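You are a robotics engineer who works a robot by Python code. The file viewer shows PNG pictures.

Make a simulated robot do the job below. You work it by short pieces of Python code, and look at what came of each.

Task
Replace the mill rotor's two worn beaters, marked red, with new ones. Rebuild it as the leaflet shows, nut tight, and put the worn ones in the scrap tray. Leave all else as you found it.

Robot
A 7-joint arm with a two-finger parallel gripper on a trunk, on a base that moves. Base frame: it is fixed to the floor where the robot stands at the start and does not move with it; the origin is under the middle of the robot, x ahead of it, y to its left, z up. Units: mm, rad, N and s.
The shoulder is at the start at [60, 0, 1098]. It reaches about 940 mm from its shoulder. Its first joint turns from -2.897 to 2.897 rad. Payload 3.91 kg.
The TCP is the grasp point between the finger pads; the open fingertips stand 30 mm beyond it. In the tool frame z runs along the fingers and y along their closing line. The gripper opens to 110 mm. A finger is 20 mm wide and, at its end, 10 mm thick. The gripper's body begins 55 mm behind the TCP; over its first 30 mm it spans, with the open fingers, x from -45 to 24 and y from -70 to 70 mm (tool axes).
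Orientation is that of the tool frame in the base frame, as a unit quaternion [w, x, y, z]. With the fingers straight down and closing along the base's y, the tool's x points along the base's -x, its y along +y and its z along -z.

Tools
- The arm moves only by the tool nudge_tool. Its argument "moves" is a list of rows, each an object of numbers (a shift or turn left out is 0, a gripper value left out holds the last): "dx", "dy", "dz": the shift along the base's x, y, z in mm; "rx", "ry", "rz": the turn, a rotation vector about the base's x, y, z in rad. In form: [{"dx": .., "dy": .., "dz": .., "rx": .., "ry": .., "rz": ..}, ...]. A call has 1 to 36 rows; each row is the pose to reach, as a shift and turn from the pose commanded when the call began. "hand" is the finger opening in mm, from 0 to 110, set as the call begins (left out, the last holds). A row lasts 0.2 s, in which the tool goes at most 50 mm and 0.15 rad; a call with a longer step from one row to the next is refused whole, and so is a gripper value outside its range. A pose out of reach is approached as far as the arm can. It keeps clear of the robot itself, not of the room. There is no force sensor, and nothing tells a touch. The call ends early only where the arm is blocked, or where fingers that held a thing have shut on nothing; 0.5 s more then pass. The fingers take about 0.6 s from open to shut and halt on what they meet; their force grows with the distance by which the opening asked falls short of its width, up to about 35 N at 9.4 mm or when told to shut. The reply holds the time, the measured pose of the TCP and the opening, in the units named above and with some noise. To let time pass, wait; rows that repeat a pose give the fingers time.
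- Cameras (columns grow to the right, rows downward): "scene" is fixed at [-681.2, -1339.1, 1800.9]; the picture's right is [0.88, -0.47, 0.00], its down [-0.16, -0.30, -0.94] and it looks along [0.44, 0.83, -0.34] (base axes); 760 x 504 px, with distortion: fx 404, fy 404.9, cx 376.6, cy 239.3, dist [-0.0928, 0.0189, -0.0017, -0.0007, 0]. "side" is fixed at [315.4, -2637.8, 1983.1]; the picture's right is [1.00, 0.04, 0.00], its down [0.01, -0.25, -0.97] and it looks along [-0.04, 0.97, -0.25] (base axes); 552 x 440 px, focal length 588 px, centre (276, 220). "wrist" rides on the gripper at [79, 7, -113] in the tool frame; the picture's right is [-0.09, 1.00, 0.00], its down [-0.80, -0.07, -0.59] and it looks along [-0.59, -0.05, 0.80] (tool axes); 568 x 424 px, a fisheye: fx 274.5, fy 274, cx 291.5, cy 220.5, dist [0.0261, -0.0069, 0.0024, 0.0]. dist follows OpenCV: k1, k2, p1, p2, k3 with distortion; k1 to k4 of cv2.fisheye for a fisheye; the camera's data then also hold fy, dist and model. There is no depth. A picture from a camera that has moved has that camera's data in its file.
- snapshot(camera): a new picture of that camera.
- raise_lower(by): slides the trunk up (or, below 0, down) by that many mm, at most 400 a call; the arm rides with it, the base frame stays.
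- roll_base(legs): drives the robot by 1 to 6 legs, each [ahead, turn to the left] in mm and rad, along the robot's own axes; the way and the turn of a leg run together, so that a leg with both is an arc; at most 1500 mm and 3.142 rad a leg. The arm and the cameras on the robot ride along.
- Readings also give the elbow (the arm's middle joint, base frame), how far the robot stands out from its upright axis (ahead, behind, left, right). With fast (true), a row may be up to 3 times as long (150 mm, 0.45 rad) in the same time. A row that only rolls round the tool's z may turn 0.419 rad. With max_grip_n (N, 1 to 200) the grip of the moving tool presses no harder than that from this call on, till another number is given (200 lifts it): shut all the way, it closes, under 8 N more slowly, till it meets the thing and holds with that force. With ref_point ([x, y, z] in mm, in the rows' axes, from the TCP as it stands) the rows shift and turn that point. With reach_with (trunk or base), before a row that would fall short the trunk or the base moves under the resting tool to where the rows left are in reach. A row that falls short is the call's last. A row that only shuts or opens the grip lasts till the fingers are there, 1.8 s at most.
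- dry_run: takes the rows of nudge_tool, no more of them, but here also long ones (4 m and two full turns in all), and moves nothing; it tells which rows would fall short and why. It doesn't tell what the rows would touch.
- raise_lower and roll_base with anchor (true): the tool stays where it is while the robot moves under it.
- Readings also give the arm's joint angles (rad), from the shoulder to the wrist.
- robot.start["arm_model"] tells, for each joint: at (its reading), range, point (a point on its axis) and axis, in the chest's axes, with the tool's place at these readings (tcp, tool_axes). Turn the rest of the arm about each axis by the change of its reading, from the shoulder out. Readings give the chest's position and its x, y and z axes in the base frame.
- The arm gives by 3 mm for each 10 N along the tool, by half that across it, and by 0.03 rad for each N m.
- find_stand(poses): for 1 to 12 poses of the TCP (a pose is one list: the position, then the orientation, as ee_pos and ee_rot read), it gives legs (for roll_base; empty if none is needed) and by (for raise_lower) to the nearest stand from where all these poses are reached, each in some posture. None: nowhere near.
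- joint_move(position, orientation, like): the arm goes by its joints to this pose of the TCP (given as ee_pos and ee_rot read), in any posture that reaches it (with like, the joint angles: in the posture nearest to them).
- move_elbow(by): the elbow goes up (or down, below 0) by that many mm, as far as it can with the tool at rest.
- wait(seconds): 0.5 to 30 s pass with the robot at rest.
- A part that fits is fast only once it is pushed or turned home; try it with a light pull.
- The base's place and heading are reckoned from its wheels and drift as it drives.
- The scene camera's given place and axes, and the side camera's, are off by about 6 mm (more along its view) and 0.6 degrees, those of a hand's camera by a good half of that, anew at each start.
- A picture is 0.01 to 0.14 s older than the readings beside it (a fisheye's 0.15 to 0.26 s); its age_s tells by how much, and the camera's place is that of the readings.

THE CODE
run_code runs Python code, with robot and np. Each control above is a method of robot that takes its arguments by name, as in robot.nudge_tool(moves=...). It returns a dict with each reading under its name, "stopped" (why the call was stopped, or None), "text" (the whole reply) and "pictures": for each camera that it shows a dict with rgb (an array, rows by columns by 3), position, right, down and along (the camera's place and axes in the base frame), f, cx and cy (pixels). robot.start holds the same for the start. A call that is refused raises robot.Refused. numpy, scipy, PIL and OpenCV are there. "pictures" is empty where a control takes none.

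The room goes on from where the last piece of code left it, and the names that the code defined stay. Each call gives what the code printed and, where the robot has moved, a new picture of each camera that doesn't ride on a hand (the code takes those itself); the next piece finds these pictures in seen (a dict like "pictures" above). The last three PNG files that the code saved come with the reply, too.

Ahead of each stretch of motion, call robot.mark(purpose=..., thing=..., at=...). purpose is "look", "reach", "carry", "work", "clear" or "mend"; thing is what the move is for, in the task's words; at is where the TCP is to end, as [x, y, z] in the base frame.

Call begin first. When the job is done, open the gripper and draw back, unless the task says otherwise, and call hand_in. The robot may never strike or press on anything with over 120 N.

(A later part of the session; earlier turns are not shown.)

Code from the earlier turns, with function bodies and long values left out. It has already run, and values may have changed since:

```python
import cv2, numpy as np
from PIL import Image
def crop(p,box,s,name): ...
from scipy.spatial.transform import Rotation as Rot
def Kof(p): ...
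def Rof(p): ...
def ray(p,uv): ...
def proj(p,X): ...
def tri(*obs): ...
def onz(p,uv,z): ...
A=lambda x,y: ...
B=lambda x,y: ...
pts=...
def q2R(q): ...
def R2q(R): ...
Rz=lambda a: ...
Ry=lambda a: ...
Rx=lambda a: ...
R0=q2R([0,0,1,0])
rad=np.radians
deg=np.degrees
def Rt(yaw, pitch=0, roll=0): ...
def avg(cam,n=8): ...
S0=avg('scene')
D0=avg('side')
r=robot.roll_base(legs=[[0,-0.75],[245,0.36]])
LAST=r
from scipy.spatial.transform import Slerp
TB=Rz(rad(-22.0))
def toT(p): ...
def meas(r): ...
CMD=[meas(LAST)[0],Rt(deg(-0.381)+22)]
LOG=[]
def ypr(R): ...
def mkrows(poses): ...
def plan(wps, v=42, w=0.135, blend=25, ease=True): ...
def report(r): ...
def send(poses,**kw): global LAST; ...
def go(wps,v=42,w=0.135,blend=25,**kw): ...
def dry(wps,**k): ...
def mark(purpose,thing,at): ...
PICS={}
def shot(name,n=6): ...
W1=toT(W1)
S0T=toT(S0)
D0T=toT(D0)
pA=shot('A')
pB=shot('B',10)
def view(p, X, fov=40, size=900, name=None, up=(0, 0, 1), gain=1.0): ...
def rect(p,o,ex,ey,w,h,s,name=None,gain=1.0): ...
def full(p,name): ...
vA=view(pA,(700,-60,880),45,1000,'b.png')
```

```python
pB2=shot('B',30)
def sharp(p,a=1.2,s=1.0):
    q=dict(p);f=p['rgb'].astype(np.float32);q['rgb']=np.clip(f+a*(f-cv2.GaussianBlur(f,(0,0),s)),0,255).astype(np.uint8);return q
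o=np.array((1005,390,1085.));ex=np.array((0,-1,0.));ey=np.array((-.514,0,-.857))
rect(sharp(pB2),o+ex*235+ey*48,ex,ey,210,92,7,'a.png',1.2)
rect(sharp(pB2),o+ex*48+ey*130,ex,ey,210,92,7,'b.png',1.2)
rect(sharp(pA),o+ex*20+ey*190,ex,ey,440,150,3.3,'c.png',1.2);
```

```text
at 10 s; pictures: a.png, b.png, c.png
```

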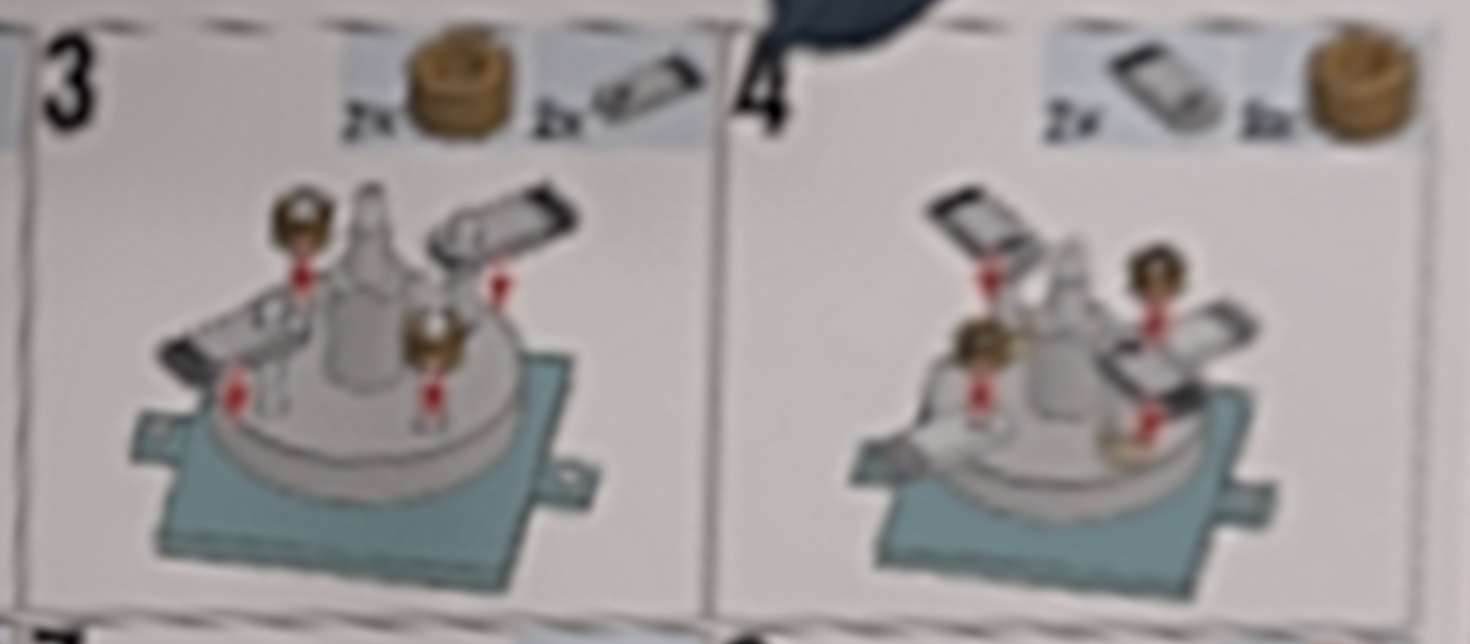

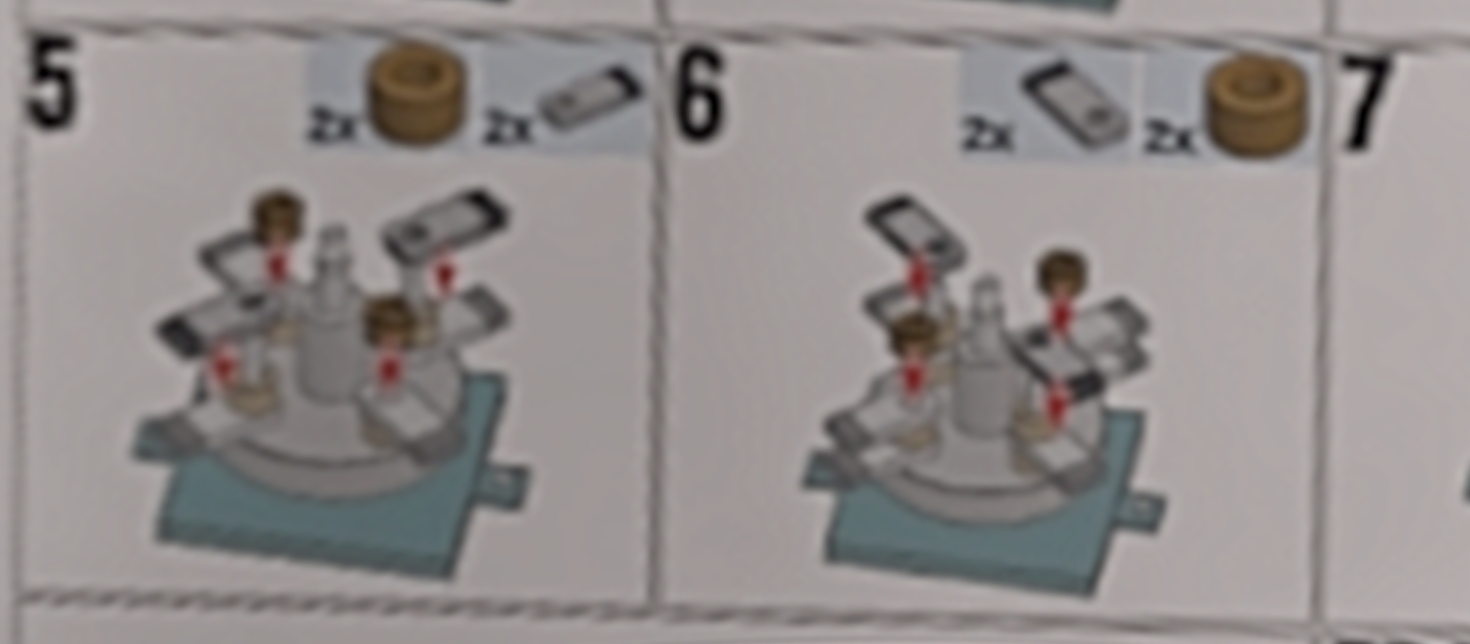

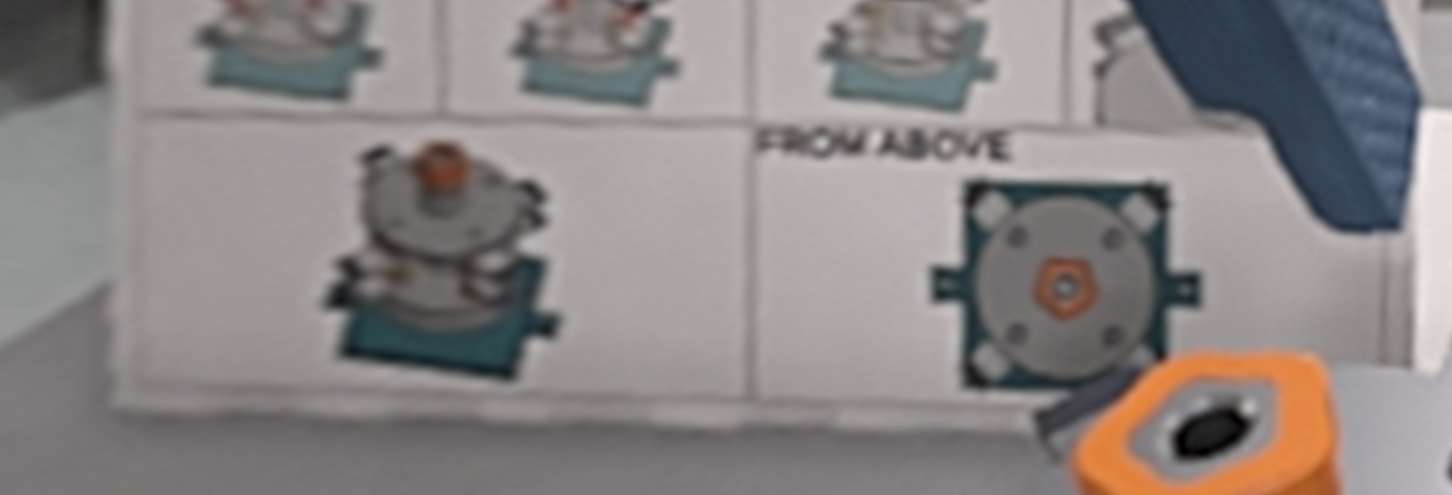

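```python
ss=[robot.snapshot(camera='wrist') for i in range(10)]
print(ss[0].keys())
np.set_printoptions(precision=4)
print(np.array([np.r_[s['pictures']['wrist']['position'],s['pictures']['wrist']['along'],s['pictures']['wrist']['right']] for s in ss]))
print(np.std([s['pictures']['wrist']['rgb'].astype(float) for s in ss],0).mean())
np.set_printoptions(precision=2)
F=lambda x,y:(567-((x+.5)/2-.5),423-((y+.5)/2-.5))
print('nut',tri((vA,(578,290)),(W1,(998/2,547/2))))
print('mat NW',onz(W1,(842/2,360/2),807),'mat NE',onz(pA,F(620,603),807),'SE',onz(pA,F(984,534),807))
print('b2 hole',tri((pA,F(1032,678)),(W1,(557/2,460/2))))
print(LAST['text'])
for p,r in((pA,LOG[0][2]),(pB,LOG[1][2])):
    t,R=meas(r);print(R.T@(p['position']-t),(R.T@Rof(p)*100).round(2).ravel())
v1=view(W1,(690,-70,880),36,900,'a.png',gain=1.3); full(pB,'b.png')
```

```text
dict_keys(['stopped', 'text', 'taken', 'pictures'])
[[ 701.     -101.9    1067.4       0.9019   -0.425     0.0767    0.4202    0.9046    0.0716]
 [ 701.     -101.9    1067.4       0.9019   -0.425     0.0767    0.4202    0.9046    0.0716]
 [ 701.     -101.9    1067.4       0.9019   -0.425     0.0767    0.4202    0.9046    0.0716]
 [ 701.     -101.9    1067.4       0.9019   -0.425     0.0767    0.4202    0.9046    0.0716]
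 [ 701.     -101.9    1067.4       0.9019   -0.425     0.0767    0.4202    0.9046    0.0716]
 [ 701.     -101.9    1067.4       0.9019   -0.425     0.0767    0.4202    0.9046    0.0716]
 [ 701.     -101.9    1067.4       0.9019   -0.425     0.0767    0.4202    0.9046    0.0716]
 [ 701.     -101.9    1067.4       0.9019   -0.425     0.0767    0.4202    0.9046    0.0716]
 [ 701.     -101.9    1067.4       0.9019   -0.425     0.0767    0.4202    0.9046    0.0716]
 [ 701.     -101.9    1067.4       0.9019   -0.425     0.0767    0.4202    0.9046    0.0716]]
5.602575543120063
nut (array([707.95, -70.25, 943.08]), [4.0, 4.0])
mat NW [ 568.08 -225.29  807.  ] mat NE [ 820.87 -225.39  807.  ] SE [ 820.51 -580.25  807.  ]
b2 hole (array([ 662.26, -498.4 ,  810.75]), [3.4, 3.4])
time: 9.9
ee_pos: [824.7, -161.1, 1072.7]
ee_rot: [0.475, 0.168, 0.858, -0.095]
opening: 110.1
joint angles: [0.353, 0.609, 1.094, 2.169, 1.054, -0.977, -1.0]
elbow: [461.2, -281.3, 1401.9]
joints allow a turn about the tool's z of: [5.061, -2.269]
trunk travel left (down, up): [-543.0, 67.0]
robot x, y, heading: [216.8, -132.0, -0.381]
stands out: [609.0, 255.0, 272.0, 258.0]
chest position: [212.8, -132.7, 1099.2]
chest axes: [[0.9286, -0.3712, 0.0002], [0.3712, 0.9286, 0.0001], [-0.0002, 0.0, 1.0]]
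[  77.62    6.04 -114.21] [ -8.72 -80.11 -59.21  99.62  -7.1   -5.07  -0.14 -59.43  80.43]
[  77.07    7.93 -113.28] [ -8.81 -80.05 -59.28  99.61  -7.12  -5.18  -0.07 -59.51  80.36]
at 10 s; pictures: a.png, b.png
```

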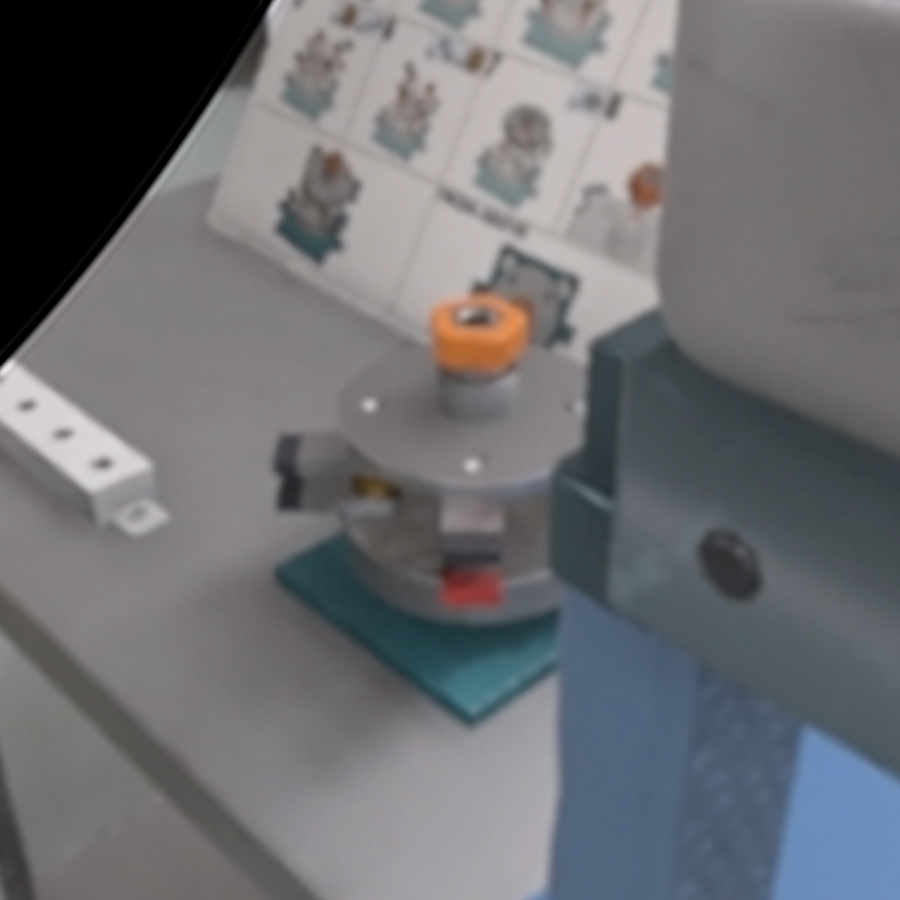

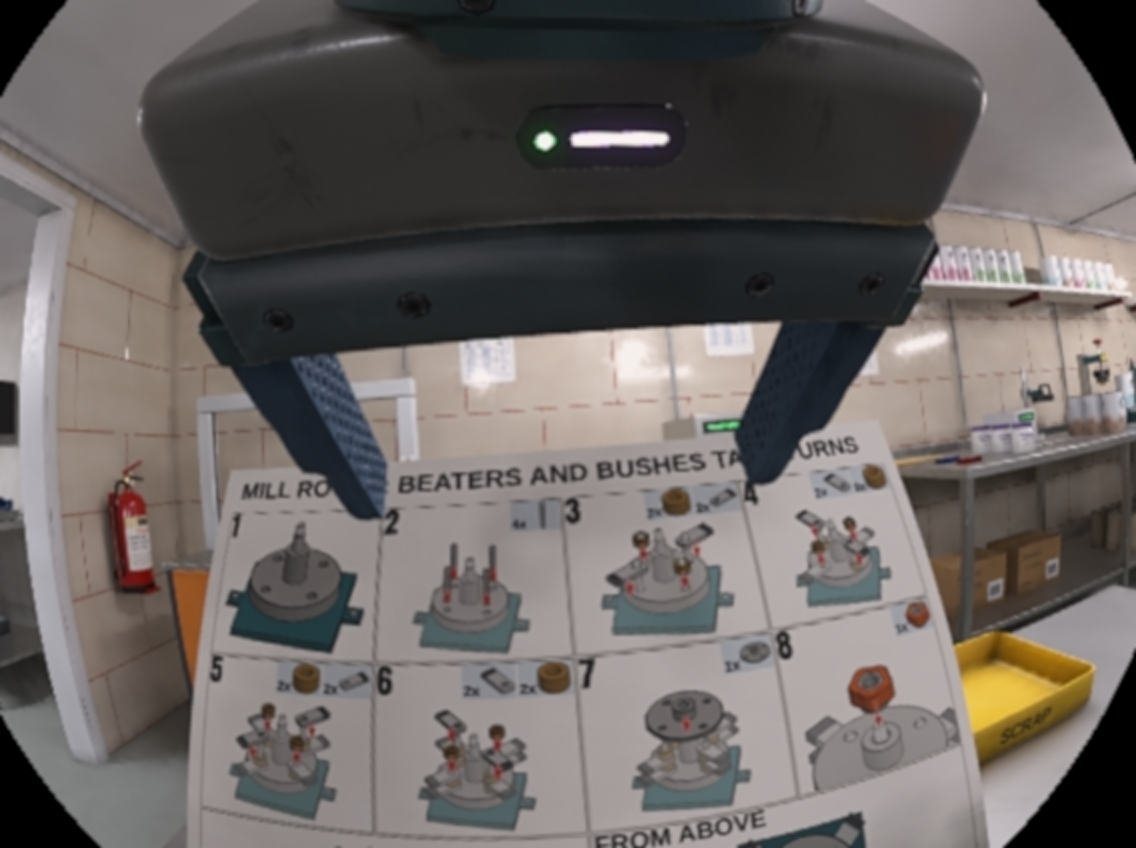

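```python
def top(p,c,z,half,s,name=None,gain=1.0,grid=10):
    # plan view: up = +u, left = +v
    im=rect(p,(c[0]+half,c[1]+half,z),(0,-1,0),(-1,0,0),2*half,2*half,s,None,gain).copy()
    if grid:
        for g in np.arange(np.ceil((c[0]-half)/grid)*grid,c[0]+half,grid):
            y=int(round((c[0]+half-g)*s));cv2.line(im,(0,y),(12,y),(0,255,0),1);cv2.putText(im,'%d'%g,(14,y+4),0,.4,(0,255,0),1)
            for h in np.arange(np.ceil((c[1]-half)/grid)*grid,c[1]+half,grid):
                x=int(round((c[1]+half-h)*s));cv2.circle(im,(x,y),1,(0,255,0),-1)
        for h in np.arange(np.ceil((c[1]-half)/grid)*grid,c[1]+half,grid):
            x=int(round((c[1]+half-h)*s));cv2.putText(im,'%d'%h,(x-14,14),0,.4,(0,255,0),1)
    if name: Image.fromarray(im).save(name)
    return im
top(pA,(705,-68),945,40,10,'a.png')
dry([([740,10,1030],Rt(-70,20)),([705,-68,1010],Rt(-144,0))])
```

```text
every row is in reach
at 10 s; pictures: scene, side, a.png
```

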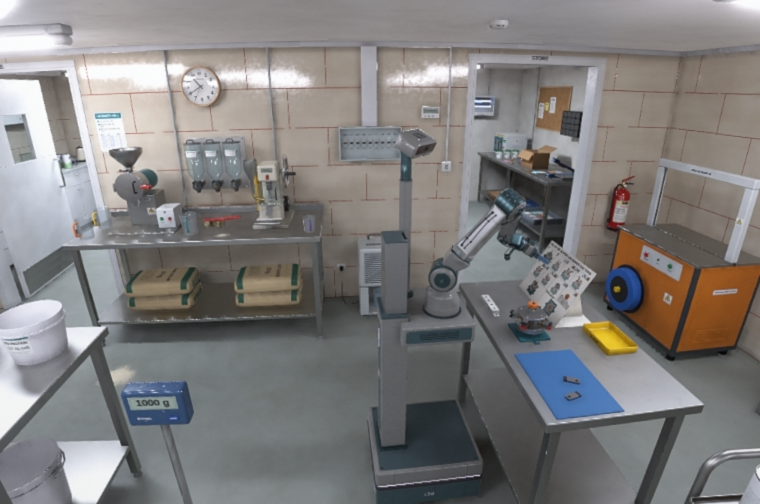

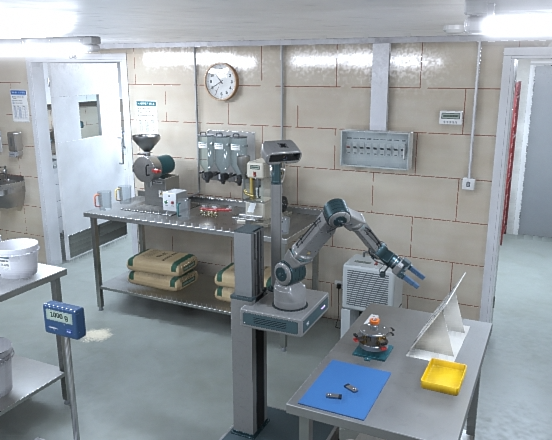

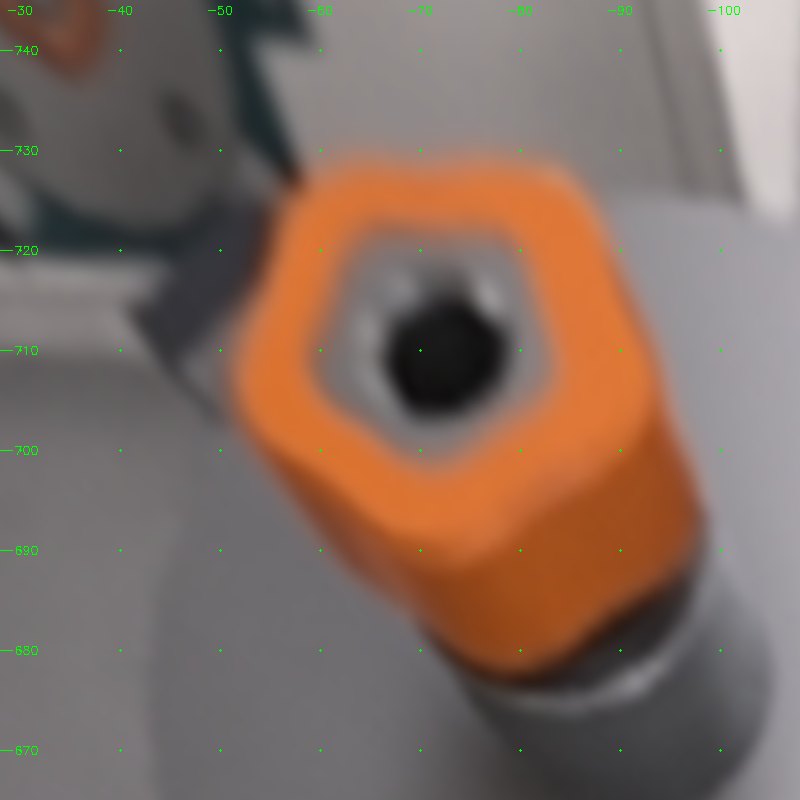

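```python
mark('reach','nut',[708,-71,955])
go([([742,10,1030],Rt(-70,20))],hand=70)
pC=shot('C',10)
go([([708,-70,1005],Rt(-126,0))])
pD=shot('D',10)
print(LAST['text'])
vC=view(pC,(708,-70,880),50,1000,'a.png',gain=1.3);vD=view(pD,(708,-70,880),60,1000,'b.png');full(pD,'c.png')
```

```text
t 12.7 pos [ 742.49   10.08 1029.  ] ypr [-70.05  20.11  -0.05] err [ 0.49  0.08 -1.  ] open 70.1 q [0.63, 0.611, 1.166, 2.047, 2.121, -1.169, -0.846] chest z 1096.6  
t 15.1 pos [ 707.92  -71.19 1005.2 ] ypr [-125.84   -0.14   -0.08] err [-0.08 -1.19  0.2 ] open 70.1 q [1.009, 0.562, 1.155, 2.142, 2.459, -0.876, -0.382] chest z 1096.7  
time: 15.1
ee_pos: [629.7, -331.2, 1005.2]
ee_rot: [-0.001, 0.961, 0.277, 0.001]
opening: 70.1
joint angles: [1.009, 0.562, 1.155, 2.142, 2.459, -0.876, -0.382]
elbow: [339.2, -360.2, 1410.9]
joints allow a turn about the tool's z of: [3.665, -3.142]
trunk travel left (down, up): [-543.0, 67.0]
robot x, y, heading: [216.8, -132.1, -0.381]
stands out: [537.0, 255.0, 258.0, 258.0]
chest position: [214.6, -133.5, 1096.7]
chest axes: [[0.9285, -0.3713, 0.0001], [0.3713, 0.9285, -0.0003], [0.0, 0.0003, 1.0]]
at 15 s; pictures: scene, side, a.png, b.png, c.png
```

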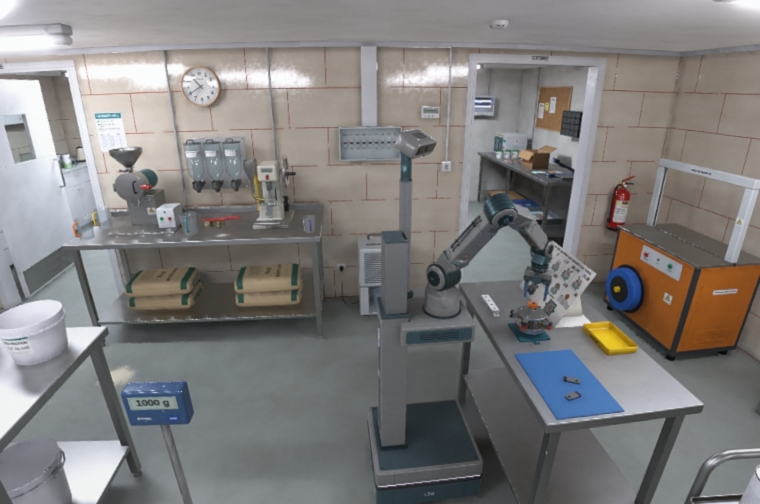

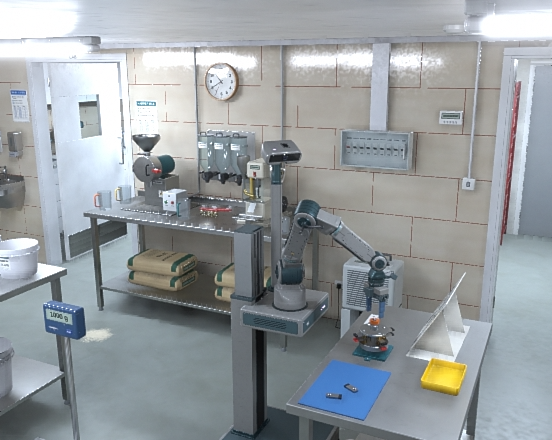

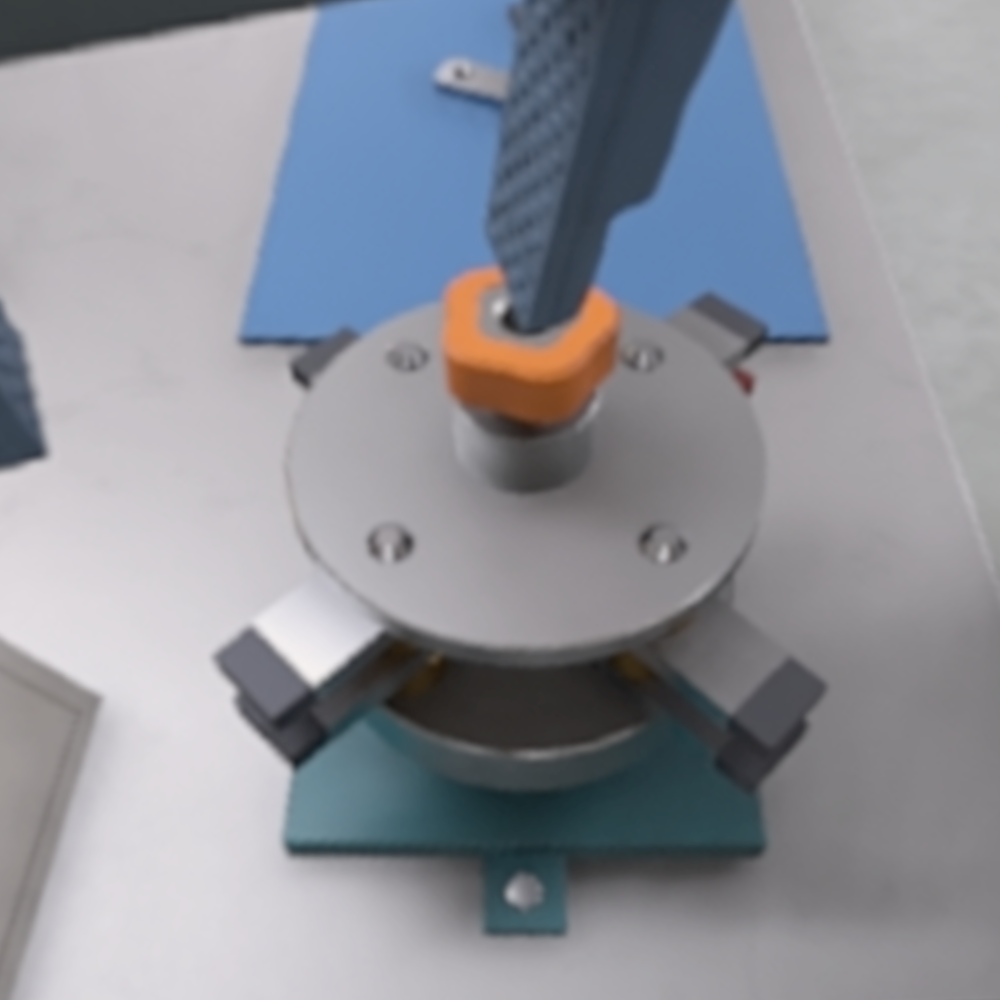

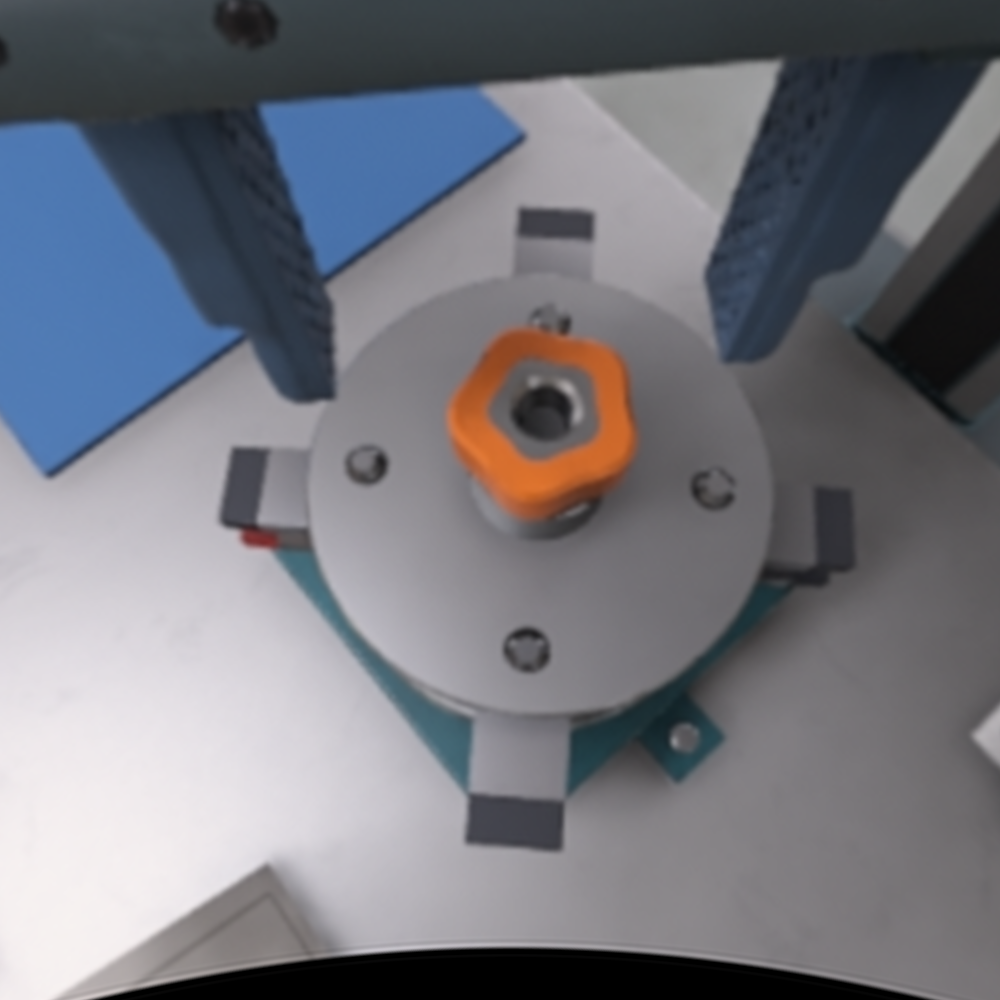

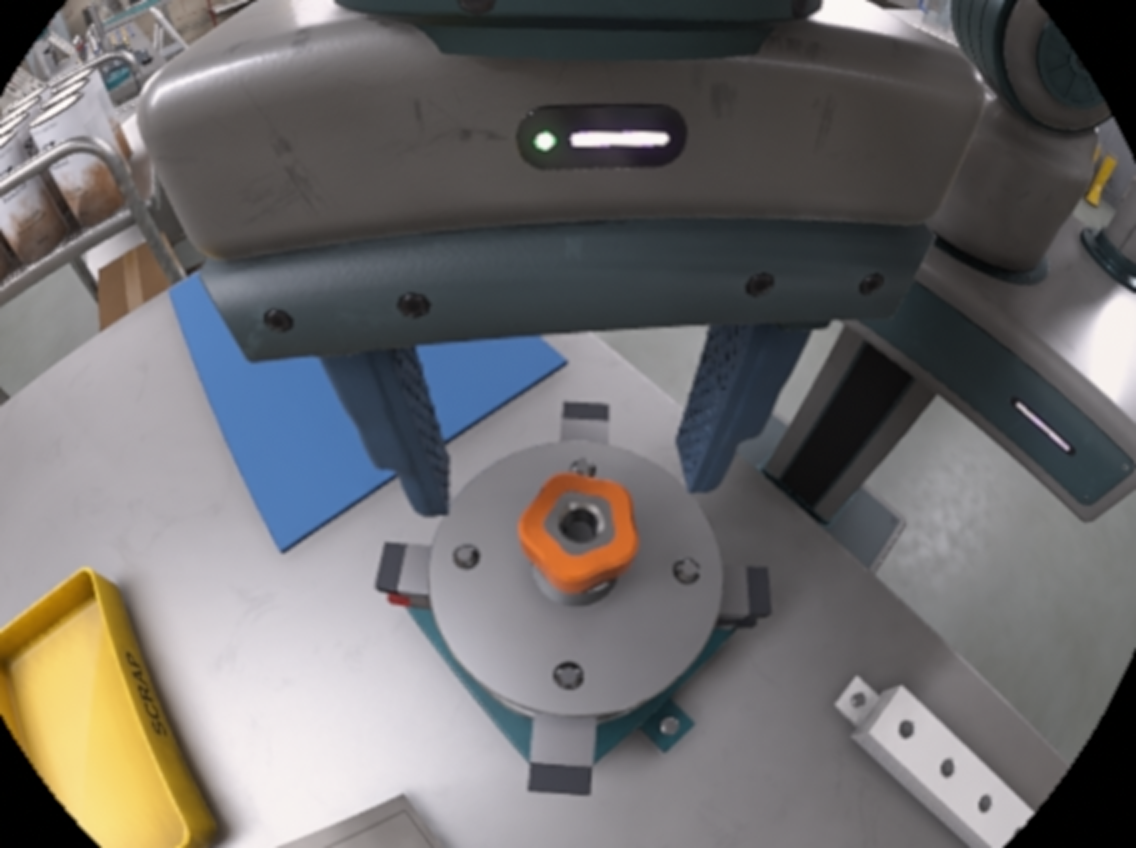

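```python
from scipy.optimize import least_squares
PICS['W1']=W1
def raw(v,p,uv): return proj(p,p['position']+100*ray(v,uv))[0]
a=lambda x,y:('A',raw(vA,pA,(x,y)));c=lambda x,y:('C',raw(vC,pC,(x,y)));d=lambda x,y:('D',raw(vD,pD,(x,y)))
OBS={'hFL':[a(368,463),c(663,543),d(713,487)],'hFR':[a(613,601),c(642,356),d(549,323)],'hBR':[a(762,412),c(407,356),d(367,464)],'hBL':[c(390,542),d(527,649)],
'nut':[a(578,290),d(546,407)],'bolt':[c(524,890),d(684,738)],'matNE':[('A',F(620,603)),c(240,339),d(50,472)],'matNW':[c(829,336),d(525,134)],
'BL1':[c(214,655),d(466,843)],'BL2':[c(275,717),d(563,849)],'FL1':[a(186,519),c(770,748),d(855,566)],'FL2':[a(189,600),c(826,688),d(851,490)],
'FR1':[a(609,838),c(767,331),d(594,212)],'FR2':[a(720,822),c(710,292),d(519,209)],'BR1':[a(904,427),c(292,364),d(220,521)],'BR2':[a(936,488),c(346,327),d(232,447)],
'leaf':[c(101,697),d(269,864)]}
for k,o in OBS.items(): print(k,*tri(*[(PICS[n],uv) for n,uv in o]))
for n in 'ABCD':
    p=PICS[n];t,R=p['cmd'];print(n,R.T@(p['position']-t),(R.T@Rof(p)*100).round(2).ravel())
for n,l in zip('ABCD',LOG):
    p=PICS[n];t,R=meas(l[2]);print(n,R.T@(p['position']-t),(R.T@Rof(p)*100).round(2).ravel())
```

```text
hFL [671.58 -35.43 905.39] [7.0, 2.0, 6.0]
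hFR [ 670.56 -100.03  905.15] [7.0, 2.0, 6.1]
hBR [ 734.94 -101.13  904.47] [6.6, 1.5, 6.4]
hBL [734.11 -29.88 913.84] [0.7, 0.7]
nut [704.57 -68.06 947.96] [6.3, 6.3]
bolt [703.37  17.85 823.03] [1.0, 1.0]
matNE [ 817.58 -220.24  803.38] [7.1, 1.8, 7.1]
matNW [ 577.13 -202.36  818.2 ] [2.1, 2.1]
BL1 [773.04  -6.74 903.33] [1.0, 1.0]
BL2 [757.19   9.02 904.13] [0.8, 0.8]
FL1 [648.32   5.34 880.52] [7.3, 2.2, 6.0]
FL2 [631.81 -10.78 879.42] [7.7, 2.2, 6.4]
FR1 [ 630.53 -123.35  894.32] [8.2, 2.6, 6.2]
FR2 [ 645.64 -139.63  894.57] [7.1, 2.7, 5.9]
BR1 [ 774.42 -126.07  878.22] [6.9, 2.3, 6.5]
BR2 [ 758.33 -141.09  880.2 ] [6.5, 2.0, 6.0]
leaf [829.38 -41.26 822.54] [1.2, 1.2]
A [  77.68    5.08 -112.75] [ -8.7  -80.46 -58.75  99.62  -6.83  -5.39   0.32 -58.99  80.75]
B [  78.98    8.12 -112.05] [ -8.76 -80.08 -59.26  99.61  -6.74  -5.62   0.51 -59.52  80.36]
C [  78.13    6.38 -113.04] [ -8.8  -80.06 -59.27  99.61  -7.12  -5.16  -0.09 -59.49  80.38]
D [  77.59    6.94 -114.1 ] [ -8.47 -80.33 -58.95  99.64  -6.71  -5.17   0.2  -59.18  80.61]
A [  77.62    6.04 -114.21] [ -8.72 -80.11 -59.21  99.62  -7.1   -5.07  -0.14 -59.43  80.43]
B [  77.07    7.93 -113.28] [ -8.81 -80.05 -59.28  99.61  -7.12  -5.18  -0.07 -59.51  80.36]
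C [  77.66    5.7  -114.17] [ -8.72 -80.18 -59.11  99.62  -7.12  -5.03  -0.18 -59.33  80.5 ]
D [  78.86    6.37 -113.71] [ -8.74 -80.16 -59.14  99.62  -7.01  -5.22   0.04 -59.37  80.47]
at 15 s; pictures: none, as the robot has not moved
```

```python
RC0=Rot.from_matrix(np.array([meas(l[2])[1].T@Rof(PICS[n]) for n,l in zip('ABCD',LOG)])).mean().as_matrix()
TC0=np.array([78.6,6.7,-113.4])
def toolpose(p):
    R=Rof(p)@RC0.T; return p['position']-R@TC0,R
def corr(p,he,dv=None):
    t,R=toolpose(p)
    if dv is not None: t=t+dv[:3];R=Rot.from_rotvec(dv[3:]*1e-3).as_matrix()@R
    q=dict(p);Rc=R@Rot.from_rotvec(he[3:6]*1e-3).as_matrix()@RC0
    q['position']=t+R@(TC0+he[:3]);q['right'],q['down'],q['along']=Rc.T;q['tool']=(t,R)
    return q
def toolcam(p,he):
    q=dict(p);Rc=Rot.from_rotvec(he[3:6]*1e-3).as_matrix()@RC0
    q['position']=TC0+he[:3];q['right'],q['down'],q['along']=Rc.T;return q
keys=list(OBS)
X0=np.array([tri(*[(PICS[n],uv) for n,uv in OBS[k]])[0] for k in keys])
def res(x):
    he=x[:6];X=x[6:].reshape(-1,3);cs={n:corr(PICS[n],he) for n in 'ACD'};r=[]
    for k,Xk in zip(keys,X):
        for n,uv in OBS[k]: r+=list((proj(cs[n],Xk)[0]-uv)/.5)
    return np.r_[r,he[:3]/3,he[3:]/6]
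s=least_squares(res,np.r_[np.zeros(6),X0.ravel()])
HE=s.x[:6];print(HE,np.sqrt(np.diag(np.linalg.inv(s.jac.T@s.jac)))[:6],np.sqrt(np.mean(s.fun[:-6]**2))*.5)
for k,X in zip(keys,s.x[6:].reshape(-1,3)):print(k,X)
def overlay(p,pts,box,sc,col=(0,255,0),im=None):
    x0,y0,x1,y1=box
    if im is None: im=cv2.resize(np.ascontiguousarray(p['rgb'][y0:y1,x0:x1]),None,fx=sc,fy=sc,interpolation=cv2.INTER_CUBIC)
    for uv in proj(p,pts): cv2.circle(im,(int(round((uv[0]-x0+.5)*sc-.5)),int(round((uv[1]-y0+.5)*sc-.5))),1,col,-1)
    return im
def fingerpts(op):
    return np.array([[x,sg*op/2,z] for sg in(-1,1) for x in(-10,10) for z in np.arange(-30,31,1.)]+[[x,sg*op/2,30] for sg in(-1,1) for x in np.arange(-10,10,1.)]+[[10,sg*(op/2+y),30] for sg in(-1,1) for y in np.arange(0,10,1.)])
ims=[]
for p in(pA,pC):
    im=overlay(toolcam(p,np.zeros(6)),fingerpts(p['open']),(140,150,440,270),5,(255,0,0))
    ims.append(overlay(toolcam(p,HE),fingerpts(p['open']),(140,150,440,270),5,im=im))
Image.fromarray(np.vstack(ims)).save('a.png')
```

```text
[ 2.17  5.15 -0.29 -8.99 -1.34  0.9 ] [0.89 0.74 2.83 1.94 3.38 1.98] 0.2604698115609998
hFL [675.17 -32.58 902.95]
hFR [674.66 -97.45 902.86]
hBR [739.7  -98.08 903.09]
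hBL [740.59 -33.06 904.15]
nut [707.39 -65.35 947.07]
bolt [709.    16.51 807.38]
matNE [ 823.54 -217.68  801.81]
matNW [ 576.79 -214.55  802.57]
BL1 [781.56  -8.89 893.  ]
BL2 [764.87   7.65 893.84]
FL1 [651.47   8.44 877.4 ]
FL2 [634.79  -7.92 876.22]
FR1 [ 634.41 -121.37  891.6 ]
FR2 [ 649.79 -137.5   891.79]
BR1 [ 779.72 -122.95  877.07]
BR2 [ 763.56 -138.19  878.92]
leaf [841.97 -45.86 806.84]
at 15 s; pictures: a.png
```

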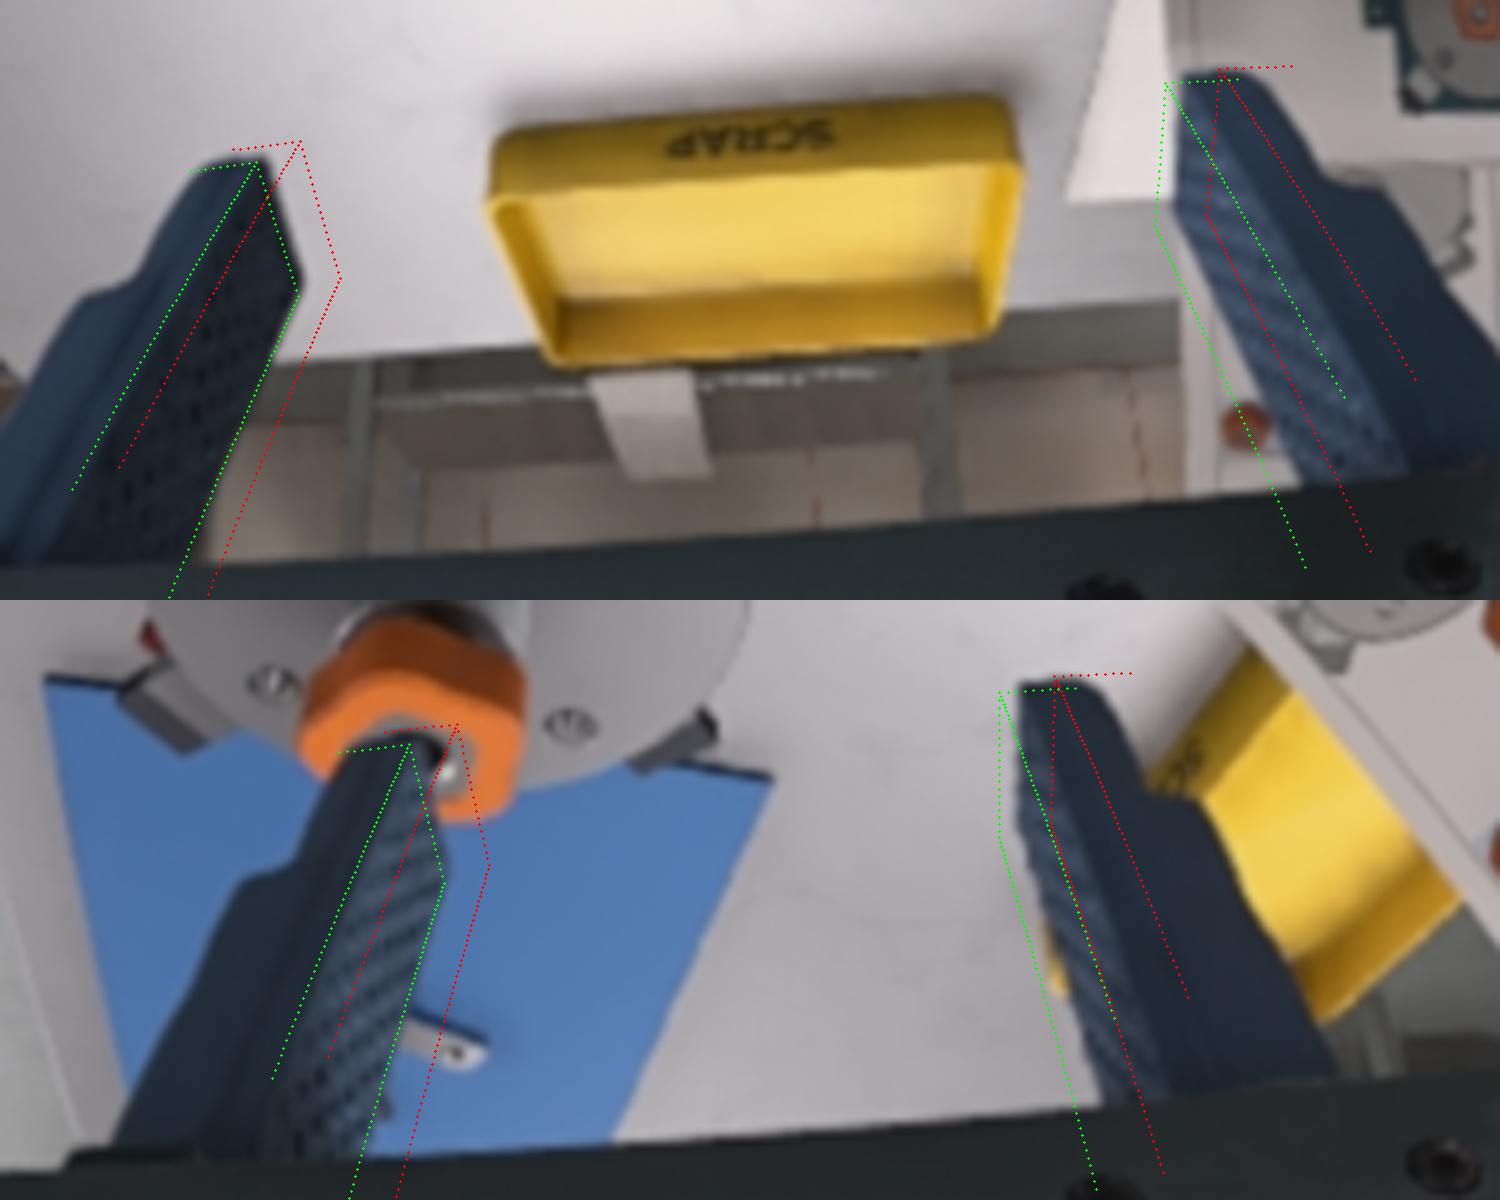

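```python
from scipy.ndimage import map_coordinates, gaussian_filter1d
def circ(c,r,n=48,a0=0,a1=360):
    a=rad(np.linspace(a0,a1,n,endpoint=(a1-a0)<360))
    return np.array(c,float)+r*np.c_[np.cos(a),np.sin(a),0*a], np.c_[-np.sin(a),np.cos(a),0*a]
def seg(a,b,n=20,m=0.08):
    a=np.array(a,float);b=np.array(b,float);t=np.linspace(m,1-m,n)[:,None]
    return a+(b-a)*t,np.tile((b-a)/np.linalg.norm(b-a),(n,1))
def edges(p,X,T,rng=2.5,thr=4,sign=0):
    uv=proj(p,X);t=proj(p,X+.05*T)-uv;t/=np.linalg.norm(t,axis=1)[:,None];nn=np.c_[-t[:,1],t[:,0]]
    s=np.arange(-rng-1,rng+1.01,.125)
    im=p['rgb'].astype(np.float32)
    prof=0
    for o in(-.5,0,.5):
        g=(uv[:,None]+nn[:,None]*s[None,:,None]+o*t[:,None]).astype(np.float32)
        prof=prof+cv2.remap(im,g[...,0],g[...,1],cv2.INTER_LANCZOS4)/3
    gr=gaussian_filter1d(prof,3.5,axis=1,order=1)*8
    m=np.sqrt((gr**2).mean(2))
    if sign: m=m*(np.sign(gr.mean(2))==sign)
    m=m[:,8:-8];s=s[8:-8];i=m.argmax(1);mm=m.max(1)
    ok=(i>0)&(i<len(s)-1)&(mm>thr)&(uv[:,0]>4)&(uv[:,0]<563)&(uv[:,1]>4)&(np.hypot(uv[:,0]-291,uv[:,1]-220)<305)
    return uv+nn*s[i][:,None],nn,ok
def gripmask(p,uv):
    tc=toolcam(p,HE);m=np.zeros((424,568),np.uint8)
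    cv2.fillPoly(m,[np.array([[112,256],[462,236],[480,285],[505,370],[470,424],[100,424],[68,380],[95,300]],np.int32)],1)
    for sg in(-1,1):
        o=p.get('open',110)/2
        X=np.array([[x,sg*(o+y),z] for x in(-14,14) for y,z in((-3,33),(14,33),(-3,-55),(25,-55),(20,10))])
        cv2.fillConvexPoly(m,cv2.convexHull(proj(tc,X).astype(np.int32)),1)
    ij=np.clip(np.round(uv).astype(int),0,[567,423]);return m[ij[:,1],ij[:,0]]==0
def hidden(p,X,cyls):
    h=np.zeros(len(X),bool);C=p['position']
    for (cx,cy,r,z0,z1) in cyls:
        for z in np.linspace(z0,z1,8):
            t=(z-X[:,2])/(C[2]-X[:,2]);Y=X+(C-X)*t[:,None]
            h|=(z>X[:,2]+1.5)&(np.hypot(Y[:,0]-cx,Y[:,1]-cy)<r)
    return h
def box(c,ang,a,b,n=25):
    R=Rz(rad(ang));k=[np.array(c)+R@np.array([sx*a/2,sy*b/2,0]) for sx,sy in((1,1),(-1,1),(-1,-1),(1,-1))]
    return [seg(k[i],k[(i+1)%4],n,.03) for i in range(4)]
G=dict(cu=707.5,cv=-65.3,zc=903,Rc=62,Rp=46,a0=-.6,rh=5,mu=698,mv=-393,mz=802,ma=-.6,mA=247,mB=354,bz=808,bA=140,bB=140,ba=-.6,bu=707.5,bv=-65.3)
def prims(g):
    L=[circ((g['cu'],g['cv'],g['zc']),g['Rc'],90)]
    for k in range(4):
        an=rad(g['a0']+45+90*k);L.append(circ((g['cu']+g['Rp']*np.cos(an),g['cv']+g['Rp']*np.sin(an),g['zc']),g['rh'],20))
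    L+=box((g['mu'],g['mv'],g['mz']),g['ma'],g['mA'],g['mB'],40)+box((g['bu'],g['bv'],g['bz']),g['ba'],g['bA'],g['bB'])
    return np.vstack([l[0] for l in L]),np.vstack([l[1] for l in L])
for n,f in zip('ACD','abc'):
    Image.fromarray(overlay(corr(PICS[n],HE),prims(G)[0],(0,0,568,300),2.7)).save(f+'.png')
```

```text
at 15 s; pictures: a.png, b.png, c.png
```

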